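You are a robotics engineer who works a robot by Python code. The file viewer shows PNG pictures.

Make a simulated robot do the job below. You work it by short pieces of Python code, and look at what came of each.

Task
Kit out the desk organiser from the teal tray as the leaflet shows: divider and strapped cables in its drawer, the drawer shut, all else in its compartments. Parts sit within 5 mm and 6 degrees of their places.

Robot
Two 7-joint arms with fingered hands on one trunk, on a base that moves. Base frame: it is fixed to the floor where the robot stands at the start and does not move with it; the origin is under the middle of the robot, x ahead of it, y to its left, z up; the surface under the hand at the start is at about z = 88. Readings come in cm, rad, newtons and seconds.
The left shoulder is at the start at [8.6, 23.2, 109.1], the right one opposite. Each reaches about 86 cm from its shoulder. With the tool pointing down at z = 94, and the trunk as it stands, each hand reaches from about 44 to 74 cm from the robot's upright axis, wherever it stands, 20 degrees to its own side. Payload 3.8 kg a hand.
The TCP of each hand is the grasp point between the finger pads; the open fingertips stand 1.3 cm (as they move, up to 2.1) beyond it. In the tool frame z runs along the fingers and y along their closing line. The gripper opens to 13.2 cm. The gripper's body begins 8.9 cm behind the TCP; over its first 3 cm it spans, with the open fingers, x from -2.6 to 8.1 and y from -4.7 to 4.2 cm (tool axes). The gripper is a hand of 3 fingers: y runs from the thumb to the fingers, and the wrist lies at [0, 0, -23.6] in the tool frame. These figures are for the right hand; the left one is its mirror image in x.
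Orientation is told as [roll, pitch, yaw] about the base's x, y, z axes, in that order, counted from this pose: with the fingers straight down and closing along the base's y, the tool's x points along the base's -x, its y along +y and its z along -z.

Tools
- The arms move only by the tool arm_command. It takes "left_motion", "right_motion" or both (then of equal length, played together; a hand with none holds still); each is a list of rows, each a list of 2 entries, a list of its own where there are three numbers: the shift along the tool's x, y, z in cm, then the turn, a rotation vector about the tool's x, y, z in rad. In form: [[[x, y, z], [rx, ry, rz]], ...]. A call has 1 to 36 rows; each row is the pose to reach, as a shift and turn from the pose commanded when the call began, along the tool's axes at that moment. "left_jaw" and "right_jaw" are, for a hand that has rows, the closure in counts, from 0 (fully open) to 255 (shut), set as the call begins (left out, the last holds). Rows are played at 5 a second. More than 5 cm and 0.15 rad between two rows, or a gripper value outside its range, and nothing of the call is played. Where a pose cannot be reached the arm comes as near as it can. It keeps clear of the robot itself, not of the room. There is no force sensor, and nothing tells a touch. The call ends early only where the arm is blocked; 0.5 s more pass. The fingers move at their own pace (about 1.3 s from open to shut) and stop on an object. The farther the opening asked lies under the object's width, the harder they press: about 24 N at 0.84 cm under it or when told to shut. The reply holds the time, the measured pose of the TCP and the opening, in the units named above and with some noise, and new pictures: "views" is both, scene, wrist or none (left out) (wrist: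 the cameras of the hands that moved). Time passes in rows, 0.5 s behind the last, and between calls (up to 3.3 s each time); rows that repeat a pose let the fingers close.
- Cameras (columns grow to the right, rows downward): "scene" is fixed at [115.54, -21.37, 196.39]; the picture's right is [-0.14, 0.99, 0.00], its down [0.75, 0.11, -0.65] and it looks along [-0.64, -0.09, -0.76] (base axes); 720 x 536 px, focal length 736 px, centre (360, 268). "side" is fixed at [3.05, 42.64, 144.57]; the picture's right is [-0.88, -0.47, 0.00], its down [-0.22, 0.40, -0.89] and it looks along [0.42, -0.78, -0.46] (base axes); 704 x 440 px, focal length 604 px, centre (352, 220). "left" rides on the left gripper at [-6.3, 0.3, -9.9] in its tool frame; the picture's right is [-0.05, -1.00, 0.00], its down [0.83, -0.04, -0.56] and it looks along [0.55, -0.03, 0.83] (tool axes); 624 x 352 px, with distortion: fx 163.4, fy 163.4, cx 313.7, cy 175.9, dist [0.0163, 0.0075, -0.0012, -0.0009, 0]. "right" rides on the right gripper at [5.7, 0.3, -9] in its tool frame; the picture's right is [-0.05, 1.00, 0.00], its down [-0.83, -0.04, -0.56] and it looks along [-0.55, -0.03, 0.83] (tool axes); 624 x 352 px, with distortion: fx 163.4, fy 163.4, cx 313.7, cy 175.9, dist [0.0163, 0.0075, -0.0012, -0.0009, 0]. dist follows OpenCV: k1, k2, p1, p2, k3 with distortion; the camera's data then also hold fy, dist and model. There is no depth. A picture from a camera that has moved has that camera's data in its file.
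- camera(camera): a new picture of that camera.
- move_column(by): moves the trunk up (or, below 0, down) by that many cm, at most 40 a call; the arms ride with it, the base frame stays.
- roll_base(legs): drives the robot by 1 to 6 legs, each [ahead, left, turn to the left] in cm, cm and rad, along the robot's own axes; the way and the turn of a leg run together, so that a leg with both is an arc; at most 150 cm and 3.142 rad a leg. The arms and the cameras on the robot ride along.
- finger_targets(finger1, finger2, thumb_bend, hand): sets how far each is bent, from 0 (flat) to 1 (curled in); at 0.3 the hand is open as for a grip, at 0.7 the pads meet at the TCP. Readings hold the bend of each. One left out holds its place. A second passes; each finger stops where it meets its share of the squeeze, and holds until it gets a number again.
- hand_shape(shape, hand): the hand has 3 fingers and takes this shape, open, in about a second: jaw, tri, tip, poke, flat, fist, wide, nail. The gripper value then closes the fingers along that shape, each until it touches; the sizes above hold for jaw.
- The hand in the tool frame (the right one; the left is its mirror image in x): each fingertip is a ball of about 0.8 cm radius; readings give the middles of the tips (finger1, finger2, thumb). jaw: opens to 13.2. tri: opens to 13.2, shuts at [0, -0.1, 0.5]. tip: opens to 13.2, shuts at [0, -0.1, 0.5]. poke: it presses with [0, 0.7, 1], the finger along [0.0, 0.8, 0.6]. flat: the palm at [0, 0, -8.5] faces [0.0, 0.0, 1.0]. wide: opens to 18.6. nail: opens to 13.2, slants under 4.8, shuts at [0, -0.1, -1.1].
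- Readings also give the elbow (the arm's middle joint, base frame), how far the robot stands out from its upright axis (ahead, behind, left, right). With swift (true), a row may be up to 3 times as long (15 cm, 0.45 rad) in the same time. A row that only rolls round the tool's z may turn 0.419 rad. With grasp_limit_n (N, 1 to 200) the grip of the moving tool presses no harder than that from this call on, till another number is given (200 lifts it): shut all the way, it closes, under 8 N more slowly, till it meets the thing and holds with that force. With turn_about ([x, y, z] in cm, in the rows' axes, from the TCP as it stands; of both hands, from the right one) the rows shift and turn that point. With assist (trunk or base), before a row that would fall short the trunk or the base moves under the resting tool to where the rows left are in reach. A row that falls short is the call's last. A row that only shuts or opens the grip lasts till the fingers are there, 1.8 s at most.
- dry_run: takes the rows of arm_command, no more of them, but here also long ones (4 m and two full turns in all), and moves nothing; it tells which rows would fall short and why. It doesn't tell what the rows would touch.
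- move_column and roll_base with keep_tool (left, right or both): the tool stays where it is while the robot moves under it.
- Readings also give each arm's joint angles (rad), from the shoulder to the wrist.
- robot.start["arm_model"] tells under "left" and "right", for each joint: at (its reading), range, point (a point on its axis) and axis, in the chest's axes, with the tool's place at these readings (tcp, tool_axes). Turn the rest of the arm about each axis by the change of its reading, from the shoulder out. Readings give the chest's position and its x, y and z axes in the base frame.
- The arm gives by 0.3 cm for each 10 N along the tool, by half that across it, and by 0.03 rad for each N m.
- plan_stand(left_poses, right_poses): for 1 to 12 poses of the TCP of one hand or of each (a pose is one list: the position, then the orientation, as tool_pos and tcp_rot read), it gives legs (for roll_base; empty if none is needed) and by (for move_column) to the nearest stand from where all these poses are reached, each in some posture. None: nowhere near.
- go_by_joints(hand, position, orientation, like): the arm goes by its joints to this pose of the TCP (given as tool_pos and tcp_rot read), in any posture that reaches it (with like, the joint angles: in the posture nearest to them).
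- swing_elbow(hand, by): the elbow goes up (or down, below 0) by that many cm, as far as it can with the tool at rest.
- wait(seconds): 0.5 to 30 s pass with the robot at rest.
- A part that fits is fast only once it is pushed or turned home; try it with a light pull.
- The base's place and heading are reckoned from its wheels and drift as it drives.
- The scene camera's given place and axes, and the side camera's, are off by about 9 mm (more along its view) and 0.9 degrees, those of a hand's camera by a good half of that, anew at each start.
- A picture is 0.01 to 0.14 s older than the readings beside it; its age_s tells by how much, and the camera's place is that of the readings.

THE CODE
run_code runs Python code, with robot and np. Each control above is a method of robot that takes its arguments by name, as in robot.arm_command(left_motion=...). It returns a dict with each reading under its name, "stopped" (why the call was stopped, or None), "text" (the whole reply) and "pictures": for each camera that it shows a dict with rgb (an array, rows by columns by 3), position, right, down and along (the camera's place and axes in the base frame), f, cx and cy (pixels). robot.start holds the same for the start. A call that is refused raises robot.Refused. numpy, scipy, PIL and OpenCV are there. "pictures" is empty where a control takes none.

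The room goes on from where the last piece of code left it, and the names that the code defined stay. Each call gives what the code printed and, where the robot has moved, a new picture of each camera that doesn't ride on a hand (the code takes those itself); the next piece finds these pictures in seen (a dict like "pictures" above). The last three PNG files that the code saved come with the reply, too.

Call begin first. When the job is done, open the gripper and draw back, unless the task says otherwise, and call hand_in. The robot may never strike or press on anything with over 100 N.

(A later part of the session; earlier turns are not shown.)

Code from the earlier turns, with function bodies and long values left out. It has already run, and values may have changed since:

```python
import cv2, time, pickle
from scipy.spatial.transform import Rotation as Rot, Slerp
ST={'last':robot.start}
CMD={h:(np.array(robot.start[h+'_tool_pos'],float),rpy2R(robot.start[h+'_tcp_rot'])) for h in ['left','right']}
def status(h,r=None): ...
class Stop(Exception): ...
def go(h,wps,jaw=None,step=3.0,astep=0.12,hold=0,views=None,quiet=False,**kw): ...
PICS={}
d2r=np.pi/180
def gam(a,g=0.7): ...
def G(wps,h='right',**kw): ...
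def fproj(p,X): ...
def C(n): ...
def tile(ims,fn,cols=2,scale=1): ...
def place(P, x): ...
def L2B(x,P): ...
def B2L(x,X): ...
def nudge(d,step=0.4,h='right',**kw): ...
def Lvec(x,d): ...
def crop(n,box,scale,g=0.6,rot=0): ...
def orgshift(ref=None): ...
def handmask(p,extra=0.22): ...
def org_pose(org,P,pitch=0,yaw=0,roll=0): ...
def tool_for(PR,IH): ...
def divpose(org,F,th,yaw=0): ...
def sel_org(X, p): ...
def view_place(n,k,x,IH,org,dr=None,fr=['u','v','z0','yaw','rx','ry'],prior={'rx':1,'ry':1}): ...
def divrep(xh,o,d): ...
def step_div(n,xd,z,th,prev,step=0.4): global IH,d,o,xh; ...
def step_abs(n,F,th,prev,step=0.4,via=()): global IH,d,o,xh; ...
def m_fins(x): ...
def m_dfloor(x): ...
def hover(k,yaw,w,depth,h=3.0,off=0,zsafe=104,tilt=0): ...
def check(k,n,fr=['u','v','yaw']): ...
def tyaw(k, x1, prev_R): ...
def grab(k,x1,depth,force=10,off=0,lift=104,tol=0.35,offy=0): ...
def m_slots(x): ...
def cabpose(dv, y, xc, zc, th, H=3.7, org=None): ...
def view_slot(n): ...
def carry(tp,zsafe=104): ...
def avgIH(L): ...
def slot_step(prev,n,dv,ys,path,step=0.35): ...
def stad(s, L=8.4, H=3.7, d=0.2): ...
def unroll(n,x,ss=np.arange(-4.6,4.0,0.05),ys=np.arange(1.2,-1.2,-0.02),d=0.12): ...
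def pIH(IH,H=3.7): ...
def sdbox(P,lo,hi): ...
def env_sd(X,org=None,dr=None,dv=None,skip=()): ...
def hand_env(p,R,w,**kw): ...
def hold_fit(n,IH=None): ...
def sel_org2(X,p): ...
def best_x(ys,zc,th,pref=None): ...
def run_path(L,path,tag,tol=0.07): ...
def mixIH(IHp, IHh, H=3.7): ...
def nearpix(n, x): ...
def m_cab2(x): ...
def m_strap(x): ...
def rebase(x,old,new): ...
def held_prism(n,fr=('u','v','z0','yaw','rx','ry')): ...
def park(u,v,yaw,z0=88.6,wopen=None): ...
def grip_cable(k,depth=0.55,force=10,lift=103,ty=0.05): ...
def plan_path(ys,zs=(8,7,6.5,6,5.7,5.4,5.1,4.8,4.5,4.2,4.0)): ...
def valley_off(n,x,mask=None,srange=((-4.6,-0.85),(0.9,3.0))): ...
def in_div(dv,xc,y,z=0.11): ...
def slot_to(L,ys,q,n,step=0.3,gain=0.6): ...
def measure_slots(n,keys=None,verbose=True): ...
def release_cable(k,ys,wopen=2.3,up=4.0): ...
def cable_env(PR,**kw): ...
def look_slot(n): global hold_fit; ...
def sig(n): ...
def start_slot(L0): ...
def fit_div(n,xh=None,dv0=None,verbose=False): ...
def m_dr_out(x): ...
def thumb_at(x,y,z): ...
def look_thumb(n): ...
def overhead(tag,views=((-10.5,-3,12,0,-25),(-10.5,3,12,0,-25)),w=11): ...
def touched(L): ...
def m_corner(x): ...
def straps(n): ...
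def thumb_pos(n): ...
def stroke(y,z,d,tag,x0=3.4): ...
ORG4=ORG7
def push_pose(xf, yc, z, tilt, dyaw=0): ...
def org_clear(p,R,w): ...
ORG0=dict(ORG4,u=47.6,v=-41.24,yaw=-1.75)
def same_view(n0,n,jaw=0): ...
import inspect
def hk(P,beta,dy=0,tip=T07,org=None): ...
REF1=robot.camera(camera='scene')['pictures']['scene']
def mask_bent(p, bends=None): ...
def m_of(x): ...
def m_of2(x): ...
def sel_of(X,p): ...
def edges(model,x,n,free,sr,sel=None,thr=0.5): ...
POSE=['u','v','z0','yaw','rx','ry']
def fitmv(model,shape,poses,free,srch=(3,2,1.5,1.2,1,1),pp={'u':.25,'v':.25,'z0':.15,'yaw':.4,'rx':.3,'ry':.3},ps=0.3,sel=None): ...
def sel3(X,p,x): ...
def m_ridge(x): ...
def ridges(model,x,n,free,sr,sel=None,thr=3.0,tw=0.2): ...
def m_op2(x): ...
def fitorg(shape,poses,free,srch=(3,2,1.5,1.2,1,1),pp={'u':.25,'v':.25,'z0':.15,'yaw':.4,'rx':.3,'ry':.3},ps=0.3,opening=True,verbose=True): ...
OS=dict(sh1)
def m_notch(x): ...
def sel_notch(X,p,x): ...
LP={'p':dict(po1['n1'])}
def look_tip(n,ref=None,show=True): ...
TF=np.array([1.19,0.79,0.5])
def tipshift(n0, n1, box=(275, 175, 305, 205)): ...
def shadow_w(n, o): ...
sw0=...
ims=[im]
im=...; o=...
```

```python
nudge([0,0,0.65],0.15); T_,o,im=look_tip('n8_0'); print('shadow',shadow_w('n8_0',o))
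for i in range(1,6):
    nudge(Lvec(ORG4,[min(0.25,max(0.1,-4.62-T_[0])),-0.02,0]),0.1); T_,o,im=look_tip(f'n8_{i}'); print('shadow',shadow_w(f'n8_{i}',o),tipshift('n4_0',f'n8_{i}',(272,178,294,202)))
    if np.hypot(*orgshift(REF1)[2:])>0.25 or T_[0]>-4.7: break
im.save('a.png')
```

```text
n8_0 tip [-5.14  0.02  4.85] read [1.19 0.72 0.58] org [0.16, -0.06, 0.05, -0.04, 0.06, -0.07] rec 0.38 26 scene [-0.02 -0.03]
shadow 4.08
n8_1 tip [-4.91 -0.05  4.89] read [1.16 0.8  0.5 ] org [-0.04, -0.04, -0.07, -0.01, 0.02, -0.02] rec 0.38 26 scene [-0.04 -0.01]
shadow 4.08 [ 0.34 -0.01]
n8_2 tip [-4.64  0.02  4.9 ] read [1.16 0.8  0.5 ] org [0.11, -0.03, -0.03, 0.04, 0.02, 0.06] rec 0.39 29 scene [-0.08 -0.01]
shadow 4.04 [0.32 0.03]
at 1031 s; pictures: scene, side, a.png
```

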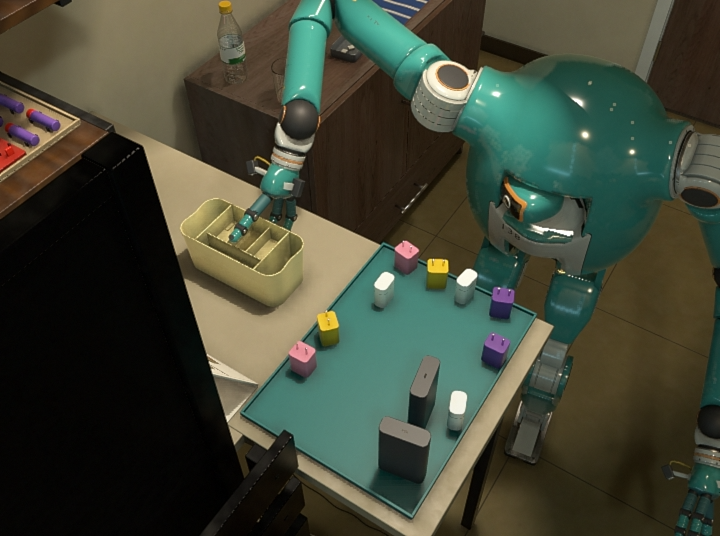

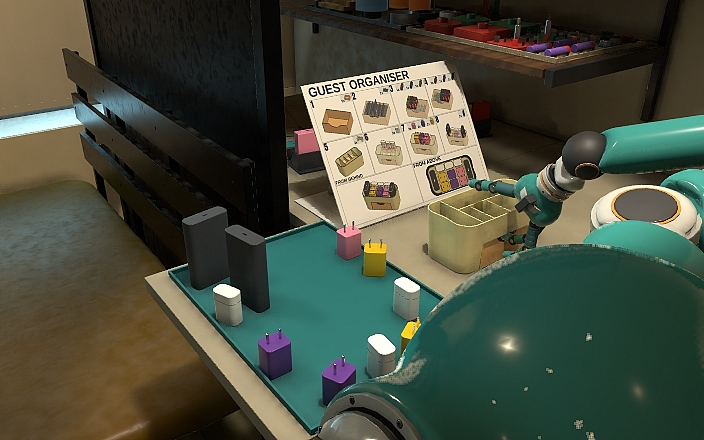

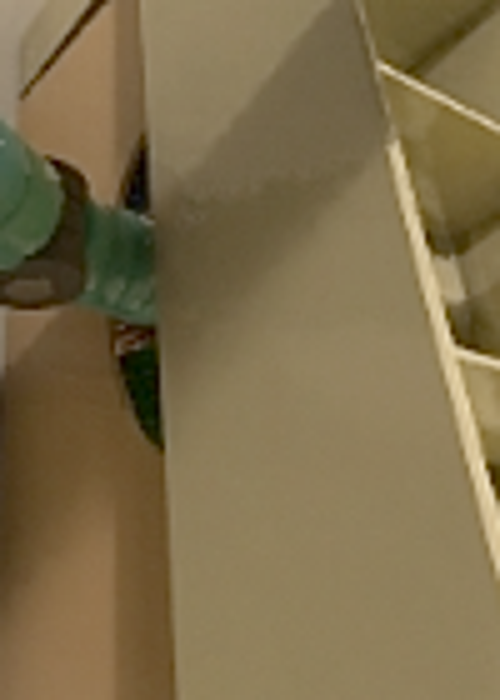

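```python
pc,Rc=CMD['right']; tipw=pc+Rc@TF; ax=Lvec(ORG4,[0,1,0])
wps=[]
for f_,dz,dx in [(0,-0.3,-0.05),(0.5,-0.65,-0.12),(1,-1.0,-0.2)]:
    R_=Rot.from_rotvec(ax*6*f_*d2r).as_matrix()@Rc; wps.append((tipw+Lvec(ORG4,[dx,0,dz])-R_@TF,R_))
print([np.round(w[1]@[0,0,1],3) for w in wps])
assert (wps[-1][1]@[0,0,1])[2]<(Rc@[0,0,1])[2]
G(wps,step=0.12,astep=0.02,quiet=True)
T_,o,im=look_tip('n9_0'); ims=[im]; sw=shadow_w('n9_0',o); print('shadow',sw,tipshift('n4_0','n9_0',(272,178,294,202)),status('right')[:110])
for i in range(1,7):
    if sw>4.5 or np.hypot(*orgshift(REF1)[2:])>0.35 or T_[0]<-5.3: break
    nudge(Lvec(ORG4,[-0.09,0.01,0]),0.05)
    T_,o,im=look_tip(f'n9_{i}'); sw=shadow_w(f'n9_{i}',o); print('shadow z',sw,tipshift('n4_0',f'n9_{i}',(272,178,294,202)),status('right')[:110])
ims.append(im)
tile(ims,'a.png',cols=2)
```

```text
[array([ 0.53, -0.25, -0.81]), array([ 0.49, -0.23, -0.84]), array([ 0.45, -0.21, -0.87])]
n9_0 tip [-4.88  0.01  4.08] read [ 1.17  0.21 -0.04] org [0.06, -0.02, -0.06, -0.03, 0.1, 0.0] rec 0.39 35 scene [-0.05 -0.02]
shadow 4.06 [ 4.21 -1.6 ] right t=1034.1 pos [ 24.28 -53.94  92.78] err [0.29 0.02 0.03] rot_err [-0.0, -0.0, 0.001] w 8.96 q [1.899, 2.
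n9_1 tip [-4.88  0.01  4.08] read [ 1.17  0.21 -0.04] org [0.06, -0.02, -0.06, -0.03, 0.1, -0.0] rec 0.38 34 scene [-0.06 -0.01]
shadow z 4.06 [ 4.18 -1.62] right t=1035.1 pos [ 24.28 -53.94  92.78] err [ 0.37 -0.03  0.03] rot_err [-0.0, -0.0, 0.001] w 8.95 q [1.897,
n9_2 tip [-4.94  0.    4.08] read [ 1.17  0.21 -0.04] org [0.06, -0.18, 0.05, -0.01, 0.04, -0.12] rec 0.36 32 scene [-0.04 -0.02]
shadow z 4.12 [ 4.23 -1.65] right t=1036.3 pos [ 24.13 -53.92  92.85] err [ 0.3  -0.06  0.1 ] rot_err [-0.001, -0.002, 0.003] w 8.95 q [1.
n9_3 tip [-5.03  0.05  4.08] read [ 1.17  0.21 -0.04] org [0.03, -0.04, 0.15, 0.02, -0.08, -0.03] rec 0.38 28 scene [-0.09 -0.01]
shadow z 4.12 [ 4.21 -1.63] right t=1037.5 pos [ 24.09 -53.83  92.8 ] err [ 0.34 -0.01  0.05] rot_err [-0.001, -0.002, 0.003] w 8.95 q [1.
n9_4 tip [-5.21  0.05  4.07] read [ 1.17  0.21 -0.04] org [0.11, -0.13, 0.11, -0.03, 0.01, -0.04] rec 0.39 26 scene [-0.08 -0.04]
shadow z 4.12 [ 4.18 -1.65] right t=1038.8 pos [ 23.96 -53.8   92.75] err [ 0.28 -0.03 -0.  ] rot_err [0.001, -0.003, 0.003] w 8.95 q [1.8
n9_5 tip [-5.21  0.05  4.07] read [ 1.17  0.21 -0.04] org [0.11, -0.13, 0.11, -0.04, 0.01, -0.04] rec 0.39 27 scene [-0.06 -0.  ]
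shadow z 4.12 [ 4.22 -1.66] right t=1039.8 pos [ 23.96 -53.8   92.75] err [ 0.36 -0.08 -0.  ] rot_err [0.001, -0.003, 0.003] w 8.95 q [1.8
n9_6 tip [-5.25  0.05  4.06] read [ 1.17  0.21 -0.04] org [0.11, -0.13, 0.11, -0.04, 0.01, -0.04] rec 0.39 31 scene [-0.   -0.03]
shadow z 4.12 [ 4.2  -1.66] right t=1040.8 pos [ 23.92 -53.79  92.74] err [ 0.4  -0.12 -0.01] rot_err [-0.001, -0.002, 0.003] w 8.95 q [1.
at 1041 s; pictures: scene, side, a.png
```

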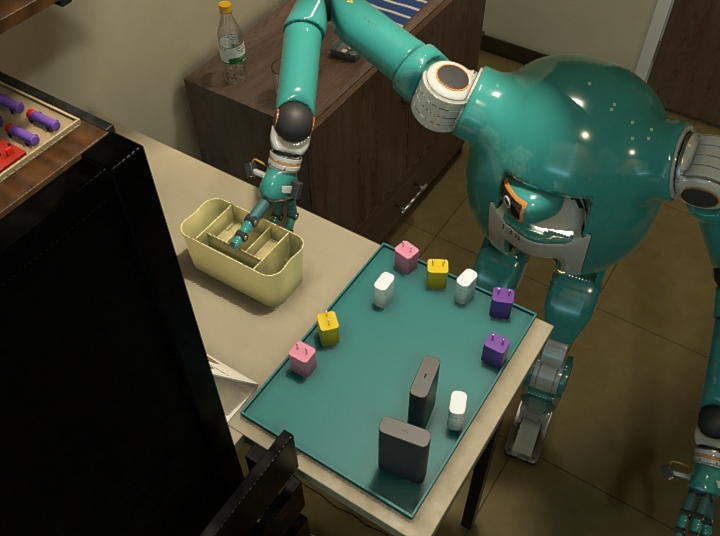

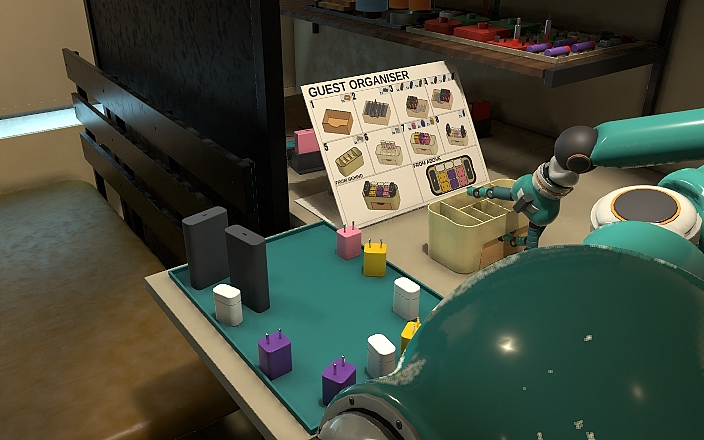

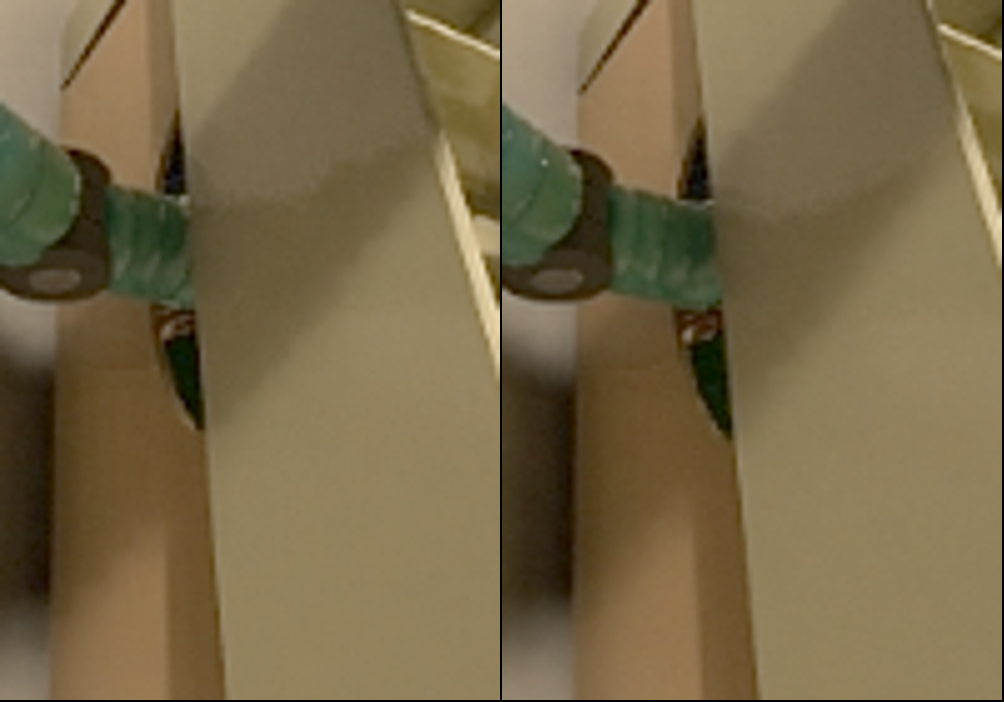

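```python
pc,Rc=CMD['right']; tipw=pc+Rc@TF; wps=[]
for f_,dz,dx in [(0.5,0.35,0.0),(1,0.7,0.0),(1,1.0,0.0)]:
    R_=Rot.from_rotvec(-ax*4*f_*d2r).as_matrix()@Rc; wps.append((tipw+Lvec(ORG4,[dx,0,dz])-R_@TF,R_))
G(wps,step=0.15,astep=0.02,quiet=True)
pc,Rc=CMD['right']; go('right',[(pc,Rc)],hold=3,quiet=True,grasp_limit_n=200)
T_,o,im=look_tip('n10_0'); print('shadow',shadow_w('n10_0',o),status('right')[:110],ST['last']['right_bend'],ST['last']['right_shape'])
im.save('a.png')
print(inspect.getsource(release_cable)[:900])
```

```text
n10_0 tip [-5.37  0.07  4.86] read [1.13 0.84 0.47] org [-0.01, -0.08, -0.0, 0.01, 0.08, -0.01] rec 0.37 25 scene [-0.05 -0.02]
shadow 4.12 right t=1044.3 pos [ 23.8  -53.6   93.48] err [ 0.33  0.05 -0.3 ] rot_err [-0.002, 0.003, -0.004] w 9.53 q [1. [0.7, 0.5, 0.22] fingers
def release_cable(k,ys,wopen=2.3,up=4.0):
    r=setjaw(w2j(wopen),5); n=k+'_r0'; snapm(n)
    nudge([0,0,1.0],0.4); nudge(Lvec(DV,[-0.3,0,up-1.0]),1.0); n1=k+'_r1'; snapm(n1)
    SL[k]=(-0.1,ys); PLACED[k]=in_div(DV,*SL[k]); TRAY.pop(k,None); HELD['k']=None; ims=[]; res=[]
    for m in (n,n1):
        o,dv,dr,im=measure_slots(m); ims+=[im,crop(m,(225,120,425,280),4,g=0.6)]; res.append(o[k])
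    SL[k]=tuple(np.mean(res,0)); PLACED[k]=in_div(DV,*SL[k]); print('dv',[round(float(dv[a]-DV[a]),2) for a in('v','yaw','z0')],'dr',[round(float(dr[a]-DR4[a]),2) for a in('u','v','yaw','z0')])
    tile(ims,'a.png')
at 1044 s; pictures: scene, side, a.png
```

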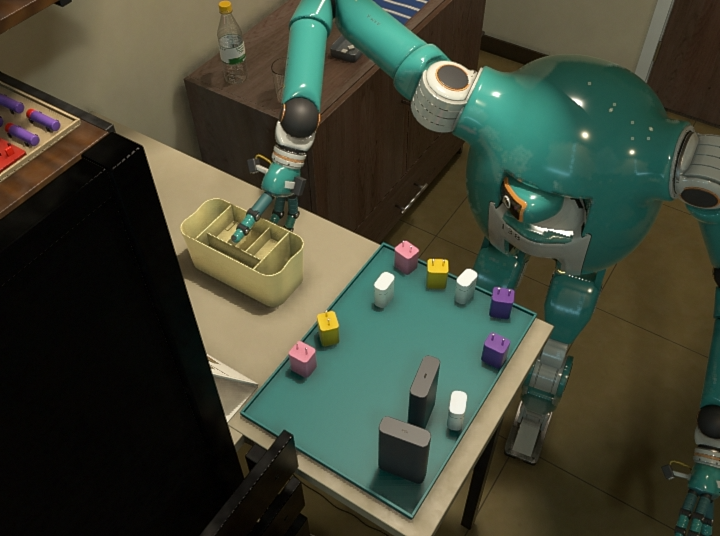

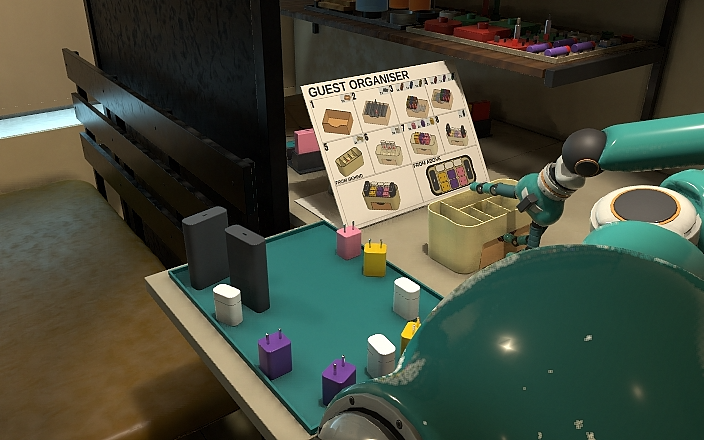

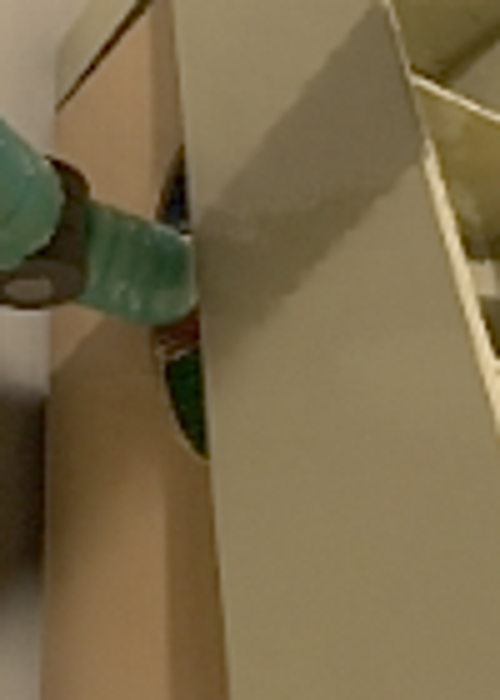

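```python
def go_in(tag,xt,T_):
    for i in range(1,7):
        nudge(Lvec(ORG4,[min(0.3,max(0.1,xt-T_[0])),-0.02,0]),0.1); T_,o,im=look_tip(f'{tag}_{i}')
        if np.hypot(*orgshift(REF1)[2:])>0.25: raise Stop('organiser moved')
        if T_[0]>xt-0.08: break
    return T_,o,im
def pull(tag,swmax=4.5,n=7,xmin=-5.3,st=0.09):
    T_,o,im=look_tip(tag+'_0'); ims=[im]; sw=shadow_w(tag+'_0',o); print('shadow',sw,tipshift('n4_0',tag+'_0',(272,178,294,202)),status('right')[:110])
    for i in range(1,n):
        if sw>swmax or np.hypot(*orgshift(REF1)[2:])>0.35 or T_[0]<xmin: break
        nudge(Lvec(ORG4,[-st,0.01,0]),0.05)
        T_,o,im=look_tip(f'{tag}_{i}'); sw=shadow_w(f'{tag}_{i}',o); print('shadow z',sw,tipshift('n4_0',f'{tag}_{i}',(272,178,294,202)),status('right')[:110])
    tile(ims+[im],'a.png',cols=2); return T_,o,sw
T_,o,im=go_in('n10',-4.5,T_)
nudge(Lvec(ORG4,[-0.15,0,-0.8]),0.12)
T_,o,sw=pull('n11')
```

```text
n10_1 tip [-5.04  0.06  4.87] read [1.13 0.84 0.47] org [-0.0, -0.15, 0.08, -0.07, 0.03, -0.07] rec 0.38 26 scene [-0.06 -0.03]
n10_2 tip [-4.74  0.02  4.84] read [1.14 0.75 0.53] org [0.05, -0.08, -0.01, -0.0, 0.03, 0.01] rec 0.36 27 scene [ 0.04 -0.02]
n10_3 tip [-4.58 -0.06  4.85] read [1.14 0.75 0.53] org [0.08, -0.1, 0.03, -0.04, 0.03, -0.05] rec 0.38 30 scene [-0.01 -0.04]
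n10_4 tip [-4.63 -0.09  4.79] read [1.22 0.57 0.63] org [0.11, -0.05, -0.03, -0.12, 0.06, -0.05] rec 0.36 32 scene [-0.55  0.41]
Traceback (most recent call last):
  File "code174", line 14, in <module>
    T_,o,im=go_in('n10',-4.5,T_)
            ~~~~~^^^^^^^^^^^^^^^
  File "code174", line 4, in go_in
    if np.hypot(*orgshift(REF1)[2:])>0.25: raise Stop('organiser moved')
                                           ^^^^^^^^^^^^^^^^^^^^^^^^^^^^^
Stop: organiser moved
at 1051 s; pictures: scene, side
```

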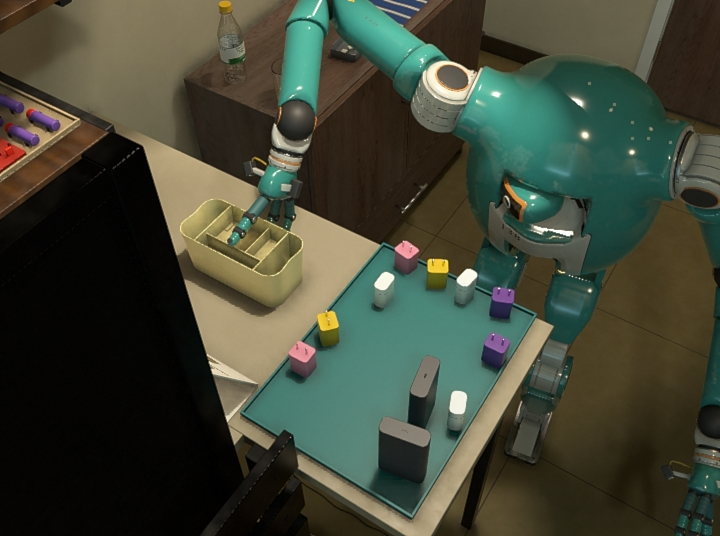

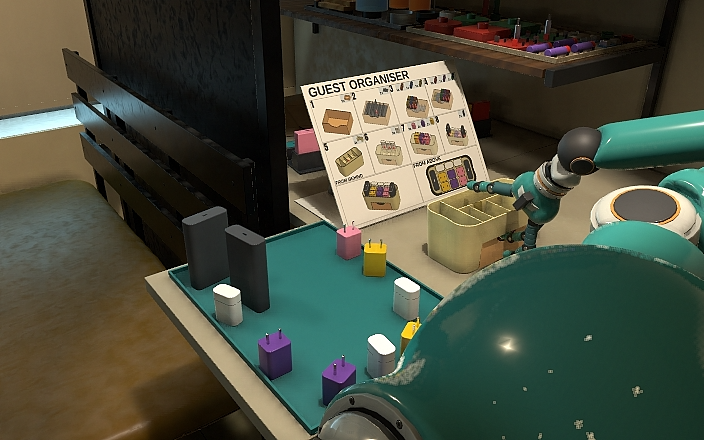

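```python
REF0=REF1; REF1=robot.camera(camera='scene')['pictures']['scene']
nudge(Lvec(ORG4,[-0.1,0,-0.8]),0.12)
T_,o,sw=pull('n11')
print(ST['last']['right_bend'])
```

```text
n11_0 tip [-4.54 -0.04  4.36] read [1.21 0.46 0.2 ] org [0.19, -0.07, 0.1, -0.1, 0.11, -0.07] rec 0.41 33 scene [ 0.06 -0.04]
shadow 3.84 [ 2.87 -0.9 ] right t=1053.2 pos [ 24.53 -54.18  93.12] err [ 0.33 -0.1   0.14] rot_err [-0.002, -0.003, -0.001] w 9.14 q [1
n11_1 tip [-4.56 -0.02  4.48] read [1.17 0.36 0.34] org [0.2, -0.16, 0.1, -0.15, 0.01, -0.02] rec 0.38 34 scene [ 0.02 -0.04]
shadow z 3.9 [ 3.   -0.62] right t=1054.5 pos [ 24.6  -54.13  93.19] err [ 0.48 -0.1   0.21] rot_err [-0.006, -0.004, 0.002] w 9.18 q [1.
n11_2 tip [-4.62 -0.01  4.48] read [1.17 0.36 0.34] org [0.16, -0.15, -0.02, -0.15, 0.05, -0.08] rec 0.39 34 scene [ 0.06 -0.08]
shadow z 3.94 [ 3.12 -0.66] right t=1055.5 pos [ 24.4  -54.15  93.15] err [ 0.36 -0.16  0.17] rot_err [-0.004, -0.006, 0.001] w 9.18 q [1.
n11_3 tip [-4.77  0.05  4.45] read [1.17 0.36 0.34] org [0.0, 0.0, -0.03, -0.07, 0.07, -0.11] rec 0.38 25 scene [ 0.06 -0.08]
shadow z 4.58 [ 3.27 -0.7 ] right t=1056.5 pos [ 24.43 -53.99  93.21] err [ 0.46 -0.05  0.23] rot_err [-0.004, -0.006, 0.001] w 9.13 q [1.
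[0.72, 0.5, 0.23]
at 1057 s; pictures: scene, side, a.png
```

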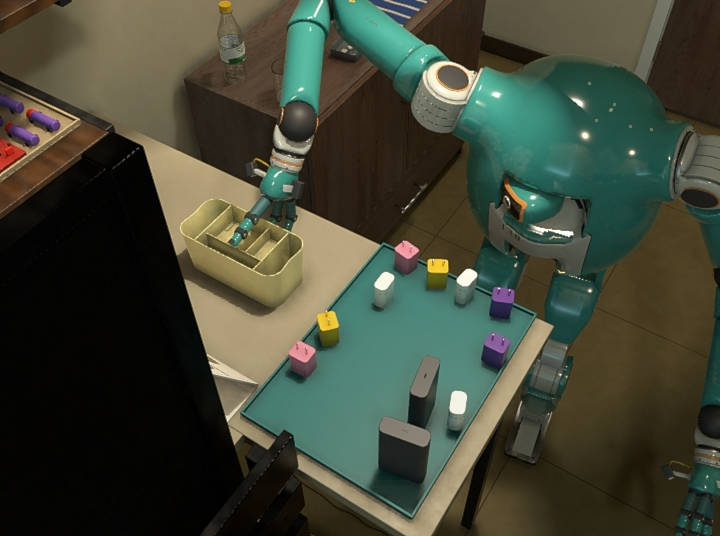

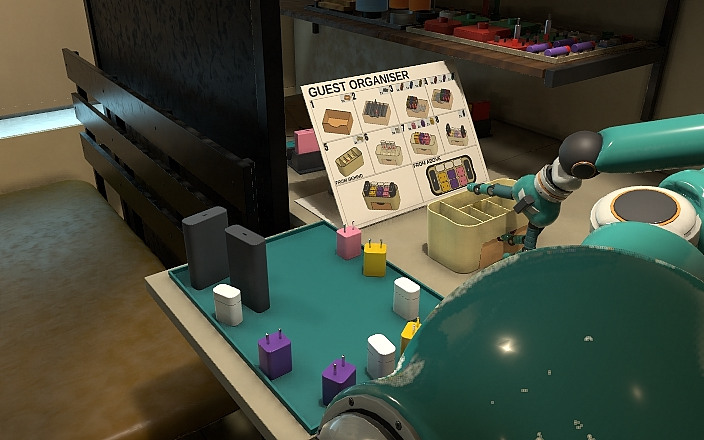

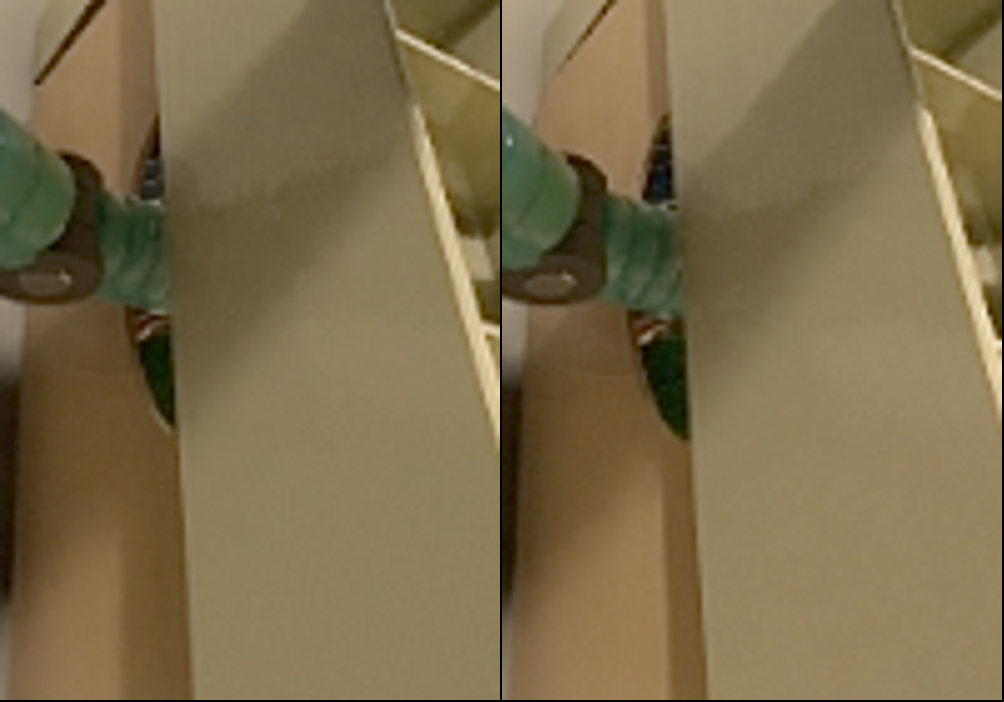

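```python
def shadow_w(n,o):
    zs=np.arange(2.0,5.9,0.02); prof=[]
    g=PICS[n]['rgb'].astype(np.float32)
    for y in np.linspace(-5.3,-3.3,12):
        X=np.array([L2B(o,[-5.0,y,z]) for z in zs]); uv=fproj(C(n),X)[0].astype(np.float32)
        prof.append(cv2.remap(g,uv[None,:,0],uv[None,:,1],cv2.INTER_CUBIC)[0])
    pr=np.mean(prof,0); d=np.gradient(cv2.GaussianBlur(pr[:,:1],(1,0),sigmaX=0,sigmaY=4)[:,0]); k=np.argmin(d); return round(zs[k],2)
nudge(Lvec(ORG4,[-0.06,0.01,0]),0.03)
T_,o,sw=pull('n12',swmax=4.9,n=3,st=0.05)
```

```text
n12_0 tip [-4.77  0.05  4.44] read [1.17 0.36 0.34] org [0.01, 0.01, -0.03, -0.07, 0.08, -0.11] rec 0.36 26 scene [ 0.06 -0.04]
shadow 4.54 [ 3.39 -0.72] right t=1057.7 pos [ 24.44 -54.    93.2 ] err [ 0.52 -0.1   0.22] rot_err [-0.005, -0.005, 0.002] w 9.11 q [1.
n12_1 tip [-4.8   0.05  4.45] read [1.17 0.36 0.34] org [-0.0, 0.0, -0.03, -0.08, 0.07, -0.11] rec 0.38 30 scene [ 0.04 -0.07]
shadow z 4.68 [ 3.3  -0.71] right t=1058.7 pos [ 24.4  -53.98  93.21] err [ 0.53 -0.11  0.23] rot_err [-0.005, -0.007, 0.001] w 9.12 q [1.
n12_2 tip [-4.8   0.05  4.45] read [1.17 0.36 0.34] org [0.0, 0.01, -0.03, -0.09, 0.07, -0.11] rec 0.38 23 scene [ 0.06 -0.08]
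shadow z 4.68 [ 3.31 -0.73] right t=1059.7 pos [ 24.4  -53.98  93.21] err [ 0.57 -0.14  0.23] rot_err [-0.005, -0.007, 0.001] w 9.11 q [1.
at 1060 s; pictures: scene, side, a.png
```

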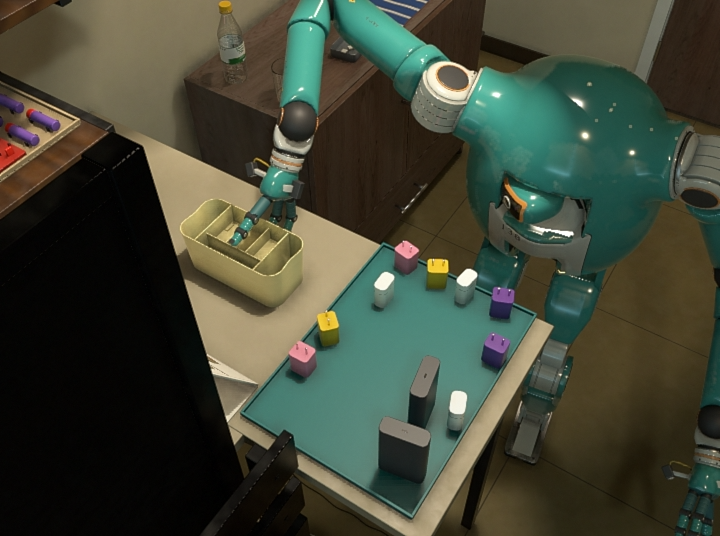

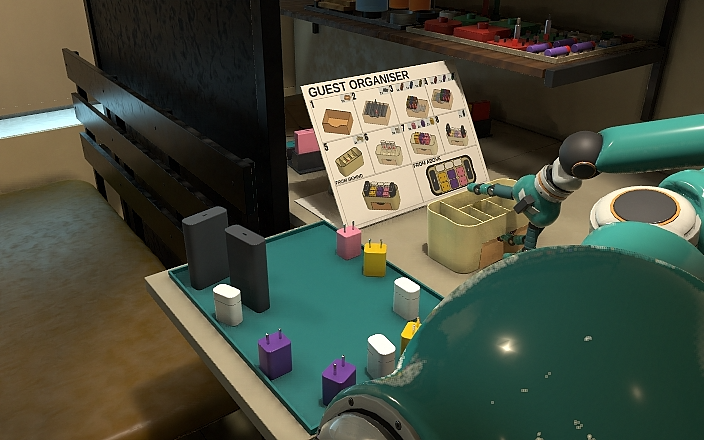

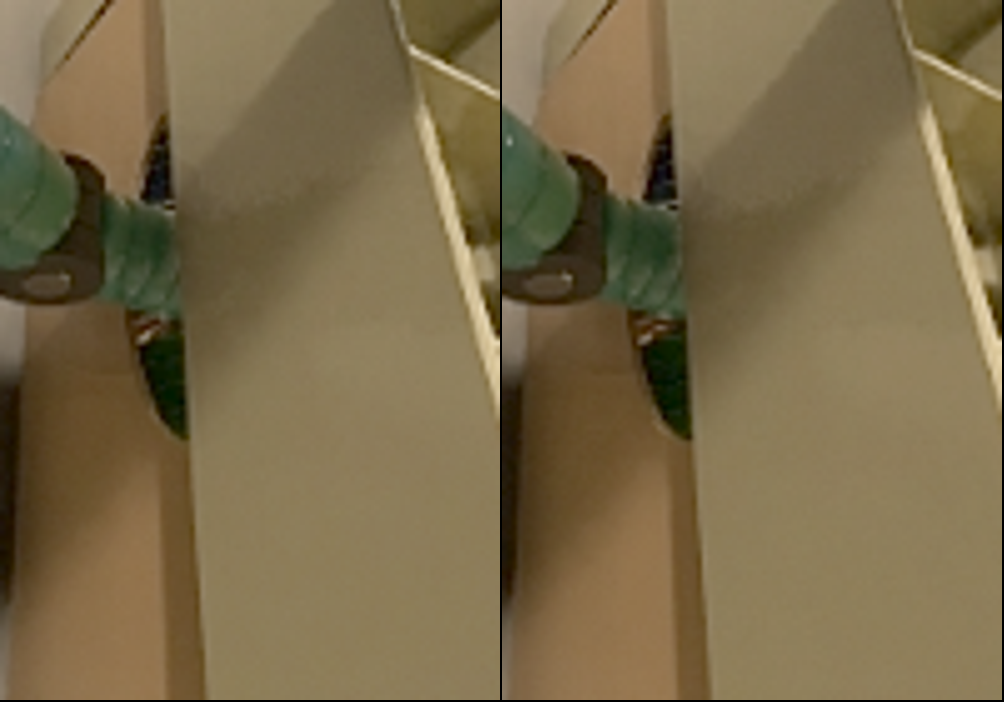

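```python
ims=[]
for n,org in [('d1',ORG0),('d2',ORG0),('d0',ORG0),('d1p',ORG4),('d1n',ORG4),('n12_2',None)]:
    if 'mask' not in PICS[n]: PICS[n]['mask']=handmask(PICS[n])
    p0_={k:org.get(k,0) for k in POSE} if org else LP['p']
    _,po=fitorg(OS,{n:p0_},[],srch=(3,2,1.5,1.2,1),verbose=False); o={**OS,**po[n]}
    ys=np.arange(7.5,-7.5,-0.02); zs=np.arange(6.8,-0.6,-0.02); Y,Z=np.meshgrid(ys,zs)
    X=place(np.c_[(-5.03-0.04*Z).ravel(),Y.ravel(),Z.ravel()],o); uv=fproj(C(n),X)[0].astype(np.float32).reshape(Y.shape+(2,))
    ims.append(gam(cv2.remap(PICS[n]['rgb'],uv[...,0],uv[...,1],cv2.INTER_CUBIC),0.65)); print(n,shadow_w(n,o),B2L(o,C(n)['position']))
tile(ims,'a.png',cols=2)
```

```text
d1 4.98 [-20.54   0.78  18.49]
d2 5.12 [-22.62   0.74   7.62]
d0 5.32 [-11.94   1.66  26.83]
d1p 3.76 [-20.95   0.91  18.41]
d1n 5.26 [-20.99   0.94  18.32]
n12_2 4.68 [-11.33  -5.68  13.78]
at 1060 s; pictures: a.png
```

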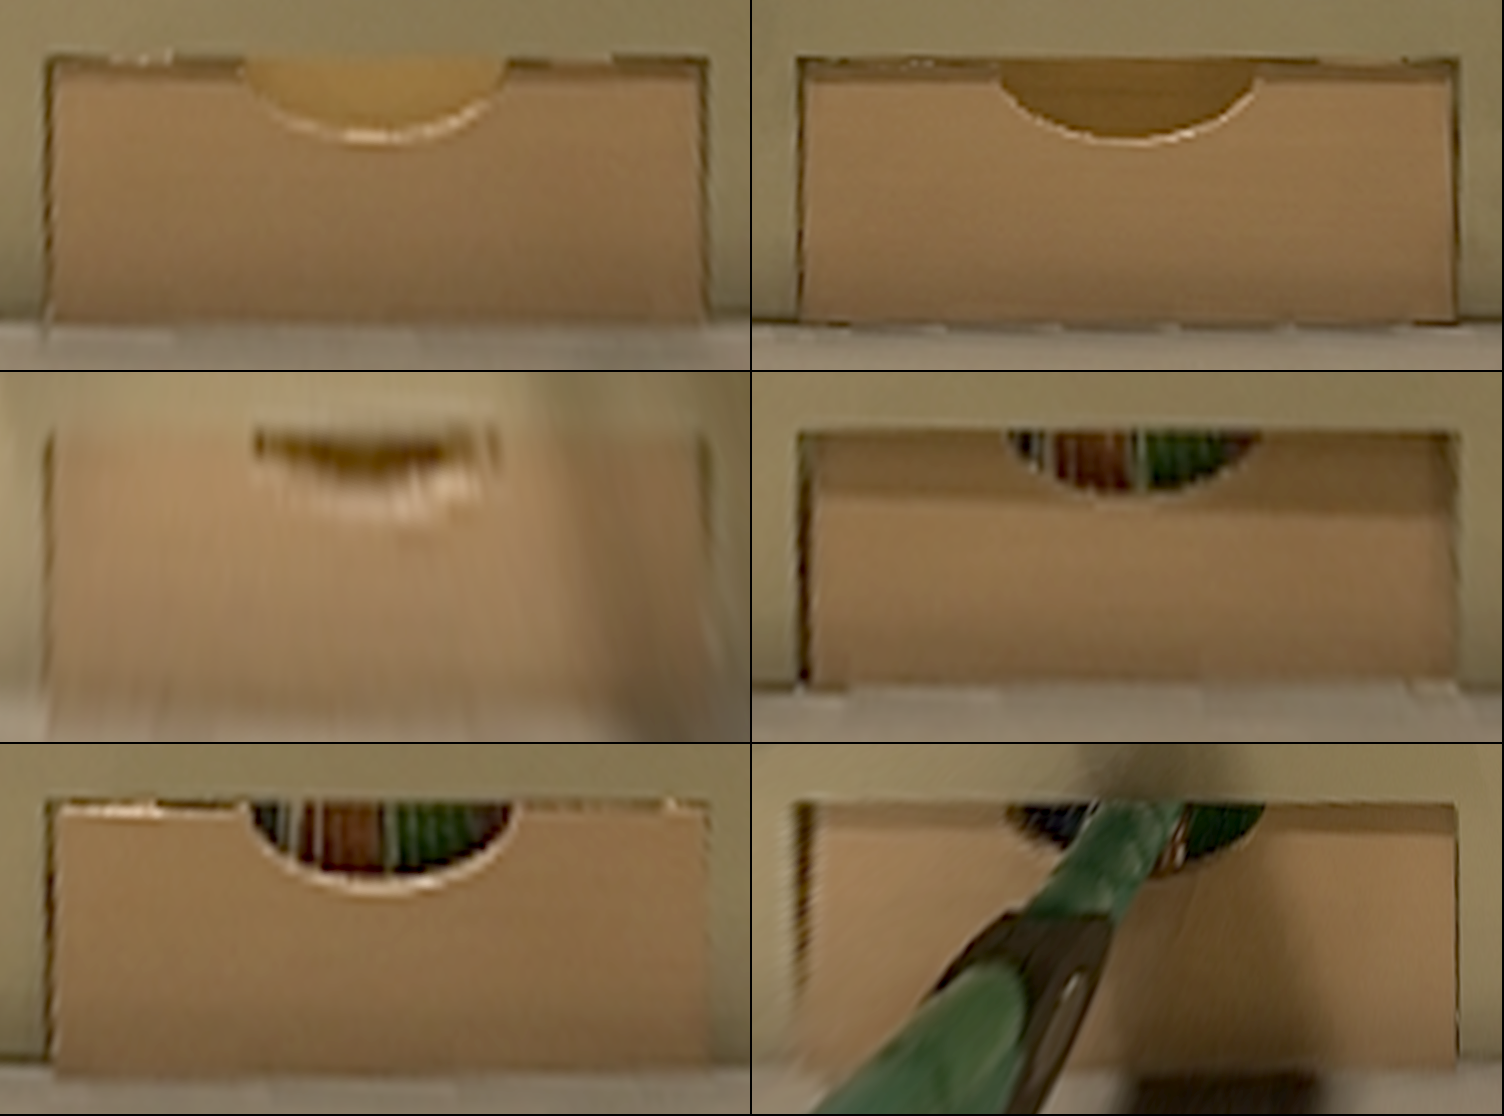

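```python
for i in range(4):
    nudge(Lvec(ORG4,[0.0 if i<1 else 0.03,0,0.2]),0.07); T_,o,im=look_tip(f'n13_{i}'); print('shadow',shadow_w(f'n13_{i}',o),status('right')[:110])
im.save('a.png')
```

```text
n13_0 tip [-4.91  0.05  4.62] read [1.18 0.58 0.44] org [0.13, -0.06, -0.06, -0.06, 0.04, 0.0] rec 0.4 18 scene [ 0.05 -0.11]
shadow 5.16 right t=1061.1 pos [ 24.32 -53.92  93.28] err [ 0.49 -0.08  0.1 ] rot_err [-0.003, -0.006, 0.0] w 9.32 q [1.89
n13_1 tip [-4.85  0.05  4.79] read [1.14 0.67 0.52] org [0.19, -0.17, 0.03, 0.03, -0.07, -0.04] rec 0.4 18 scene [ 0.06 -0.07]
shadow 5.14 right t=1062.7 pos [ 24.31 -53.96  93.44] err [ 0.45 -0.1   0.06] rot_err [-0.004, -0.006, 0.0] w 9.49 q [1.89
n13_2 tip [-4.85  0.04  4.85] read [1.21 0.76 0.51] org [0.14, -0.12, 0.1, 0.0, 0.06, -0.07] rec 0.42 21 scene [ 0.28 -0.37]
shadow 5.06 right t=1064.2 pos [ 24.27 -54.09  93.58] err [ 0.38 -0.22 -0.  ] rot_err [-0.002, -0.005, 0.001] w 9.57 q [1.
n13_3 tip [-4.79  0.04  4.82] read [1.23 0.58 0.61] org [-0.0, -0.07, 0.14, -0.02, 0.05, -0.04] rec 0.39 21 scene [ 0.73 -0.84]
shadow 5.1 right t=1065.8 pos [ 24.17 -53.84  93.49] err [ 0.25  0.04 -0.29] rot_err [0.002, 0.002, -0.003] w 9.4 q [1.89
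at 1066 s; pictures: scene, side, a.png
```

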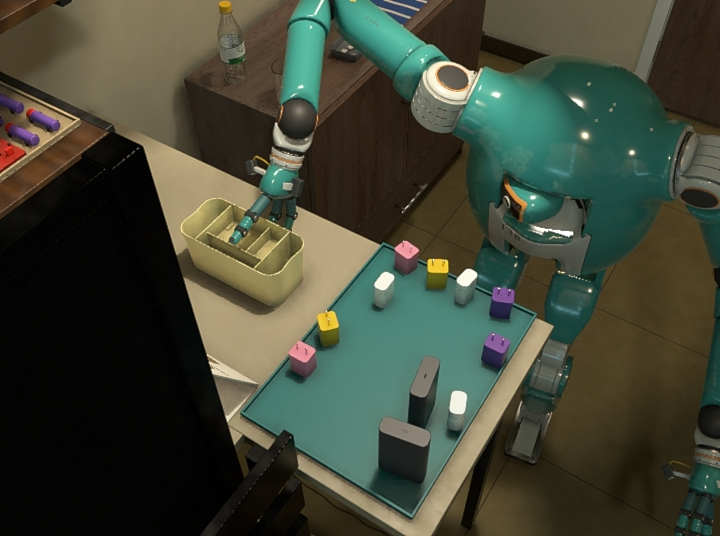

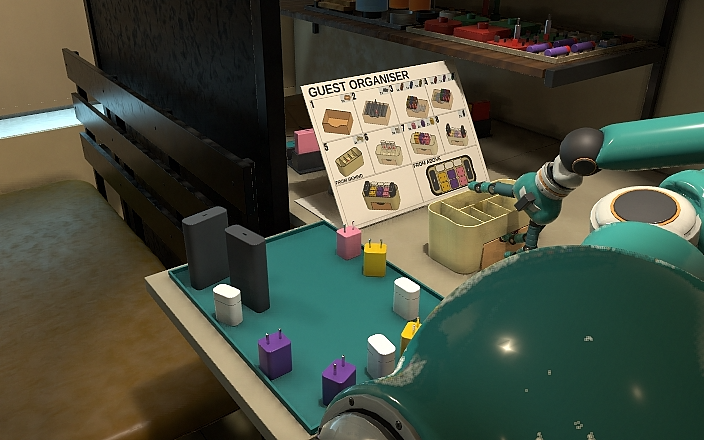

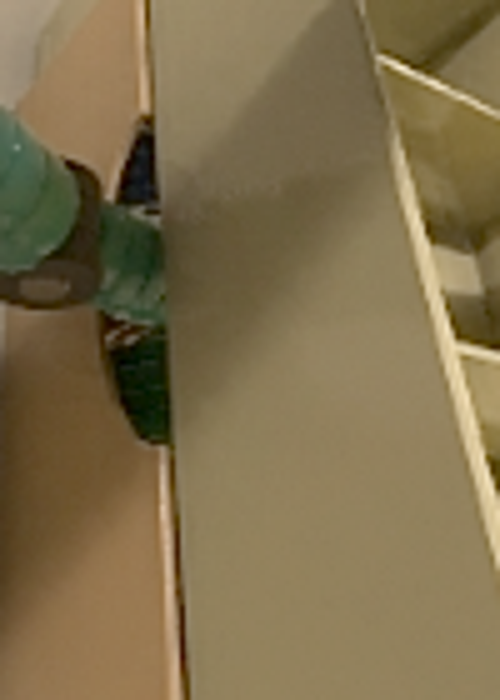

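```python
tile([crop(n,(255,130,355,290),5) for n in ['n12_2','n13_0','n13_1','n13_2','n13_3']],'a.png',cols=3)
def front_view(n,p0_):
    _,po=fitorg(OS,{n:p0_},[],srch=(3,2,1.5,1.2,1),verbose=False,opening=False,pp={'u':.3,'v':.3,'z0':.15,'yaw':.5,'rx':1,'ry':1.5}); o={**OS,**po[n]}
    print(n,[round(po[n][k]-p0_[k],2) for k in POSE])
    ys=np.arange(7.5,-7.5,-0.02); zs=np.arange(6.8,-1.6,-0.02); Y,Z=np.meshgrid(ys,zs)
    X=place(np.c_[(-5.03-0.04*Z).ravel(),Y.ravel(),Z.ravel()],o); uv=fproj(C(n),X)[0].astype(np.float32).reshape(Y.shape+(2,))
    return gam(cv2.remap(PICS[n]['rgb'],uv[...,0],uv[...,1],cv2.INTER_CUBIC),0.65)
tile([front_view(n,LP['p']) for n in ['n11_0','n12_2','n13_0','n13_1','n13_2','n13_3']],'b.png',cols=2)
```

```text
n11_0 [0.19, -0.07, 0.09, -0.06, 0.12, -0.08]
n12_2 [0.01, 0.0, -0.03, -0.07, 0.08, -0.13]
n13_0 [0.13, -0.07, -0.06, -0.08, 0.03, 0.01]
n13_1 [0.2, -0.17, 0.03, 0.01, -0.06, -0.05]
n13_2 [0.16, -0.12, 0.1, 0.04, 0.08, -0.1]
n13_3 [0.01, -0.07, 0.13, -0.04, 0.05, -0.06]
at 1066 s; pictures: a.png, b.png
```

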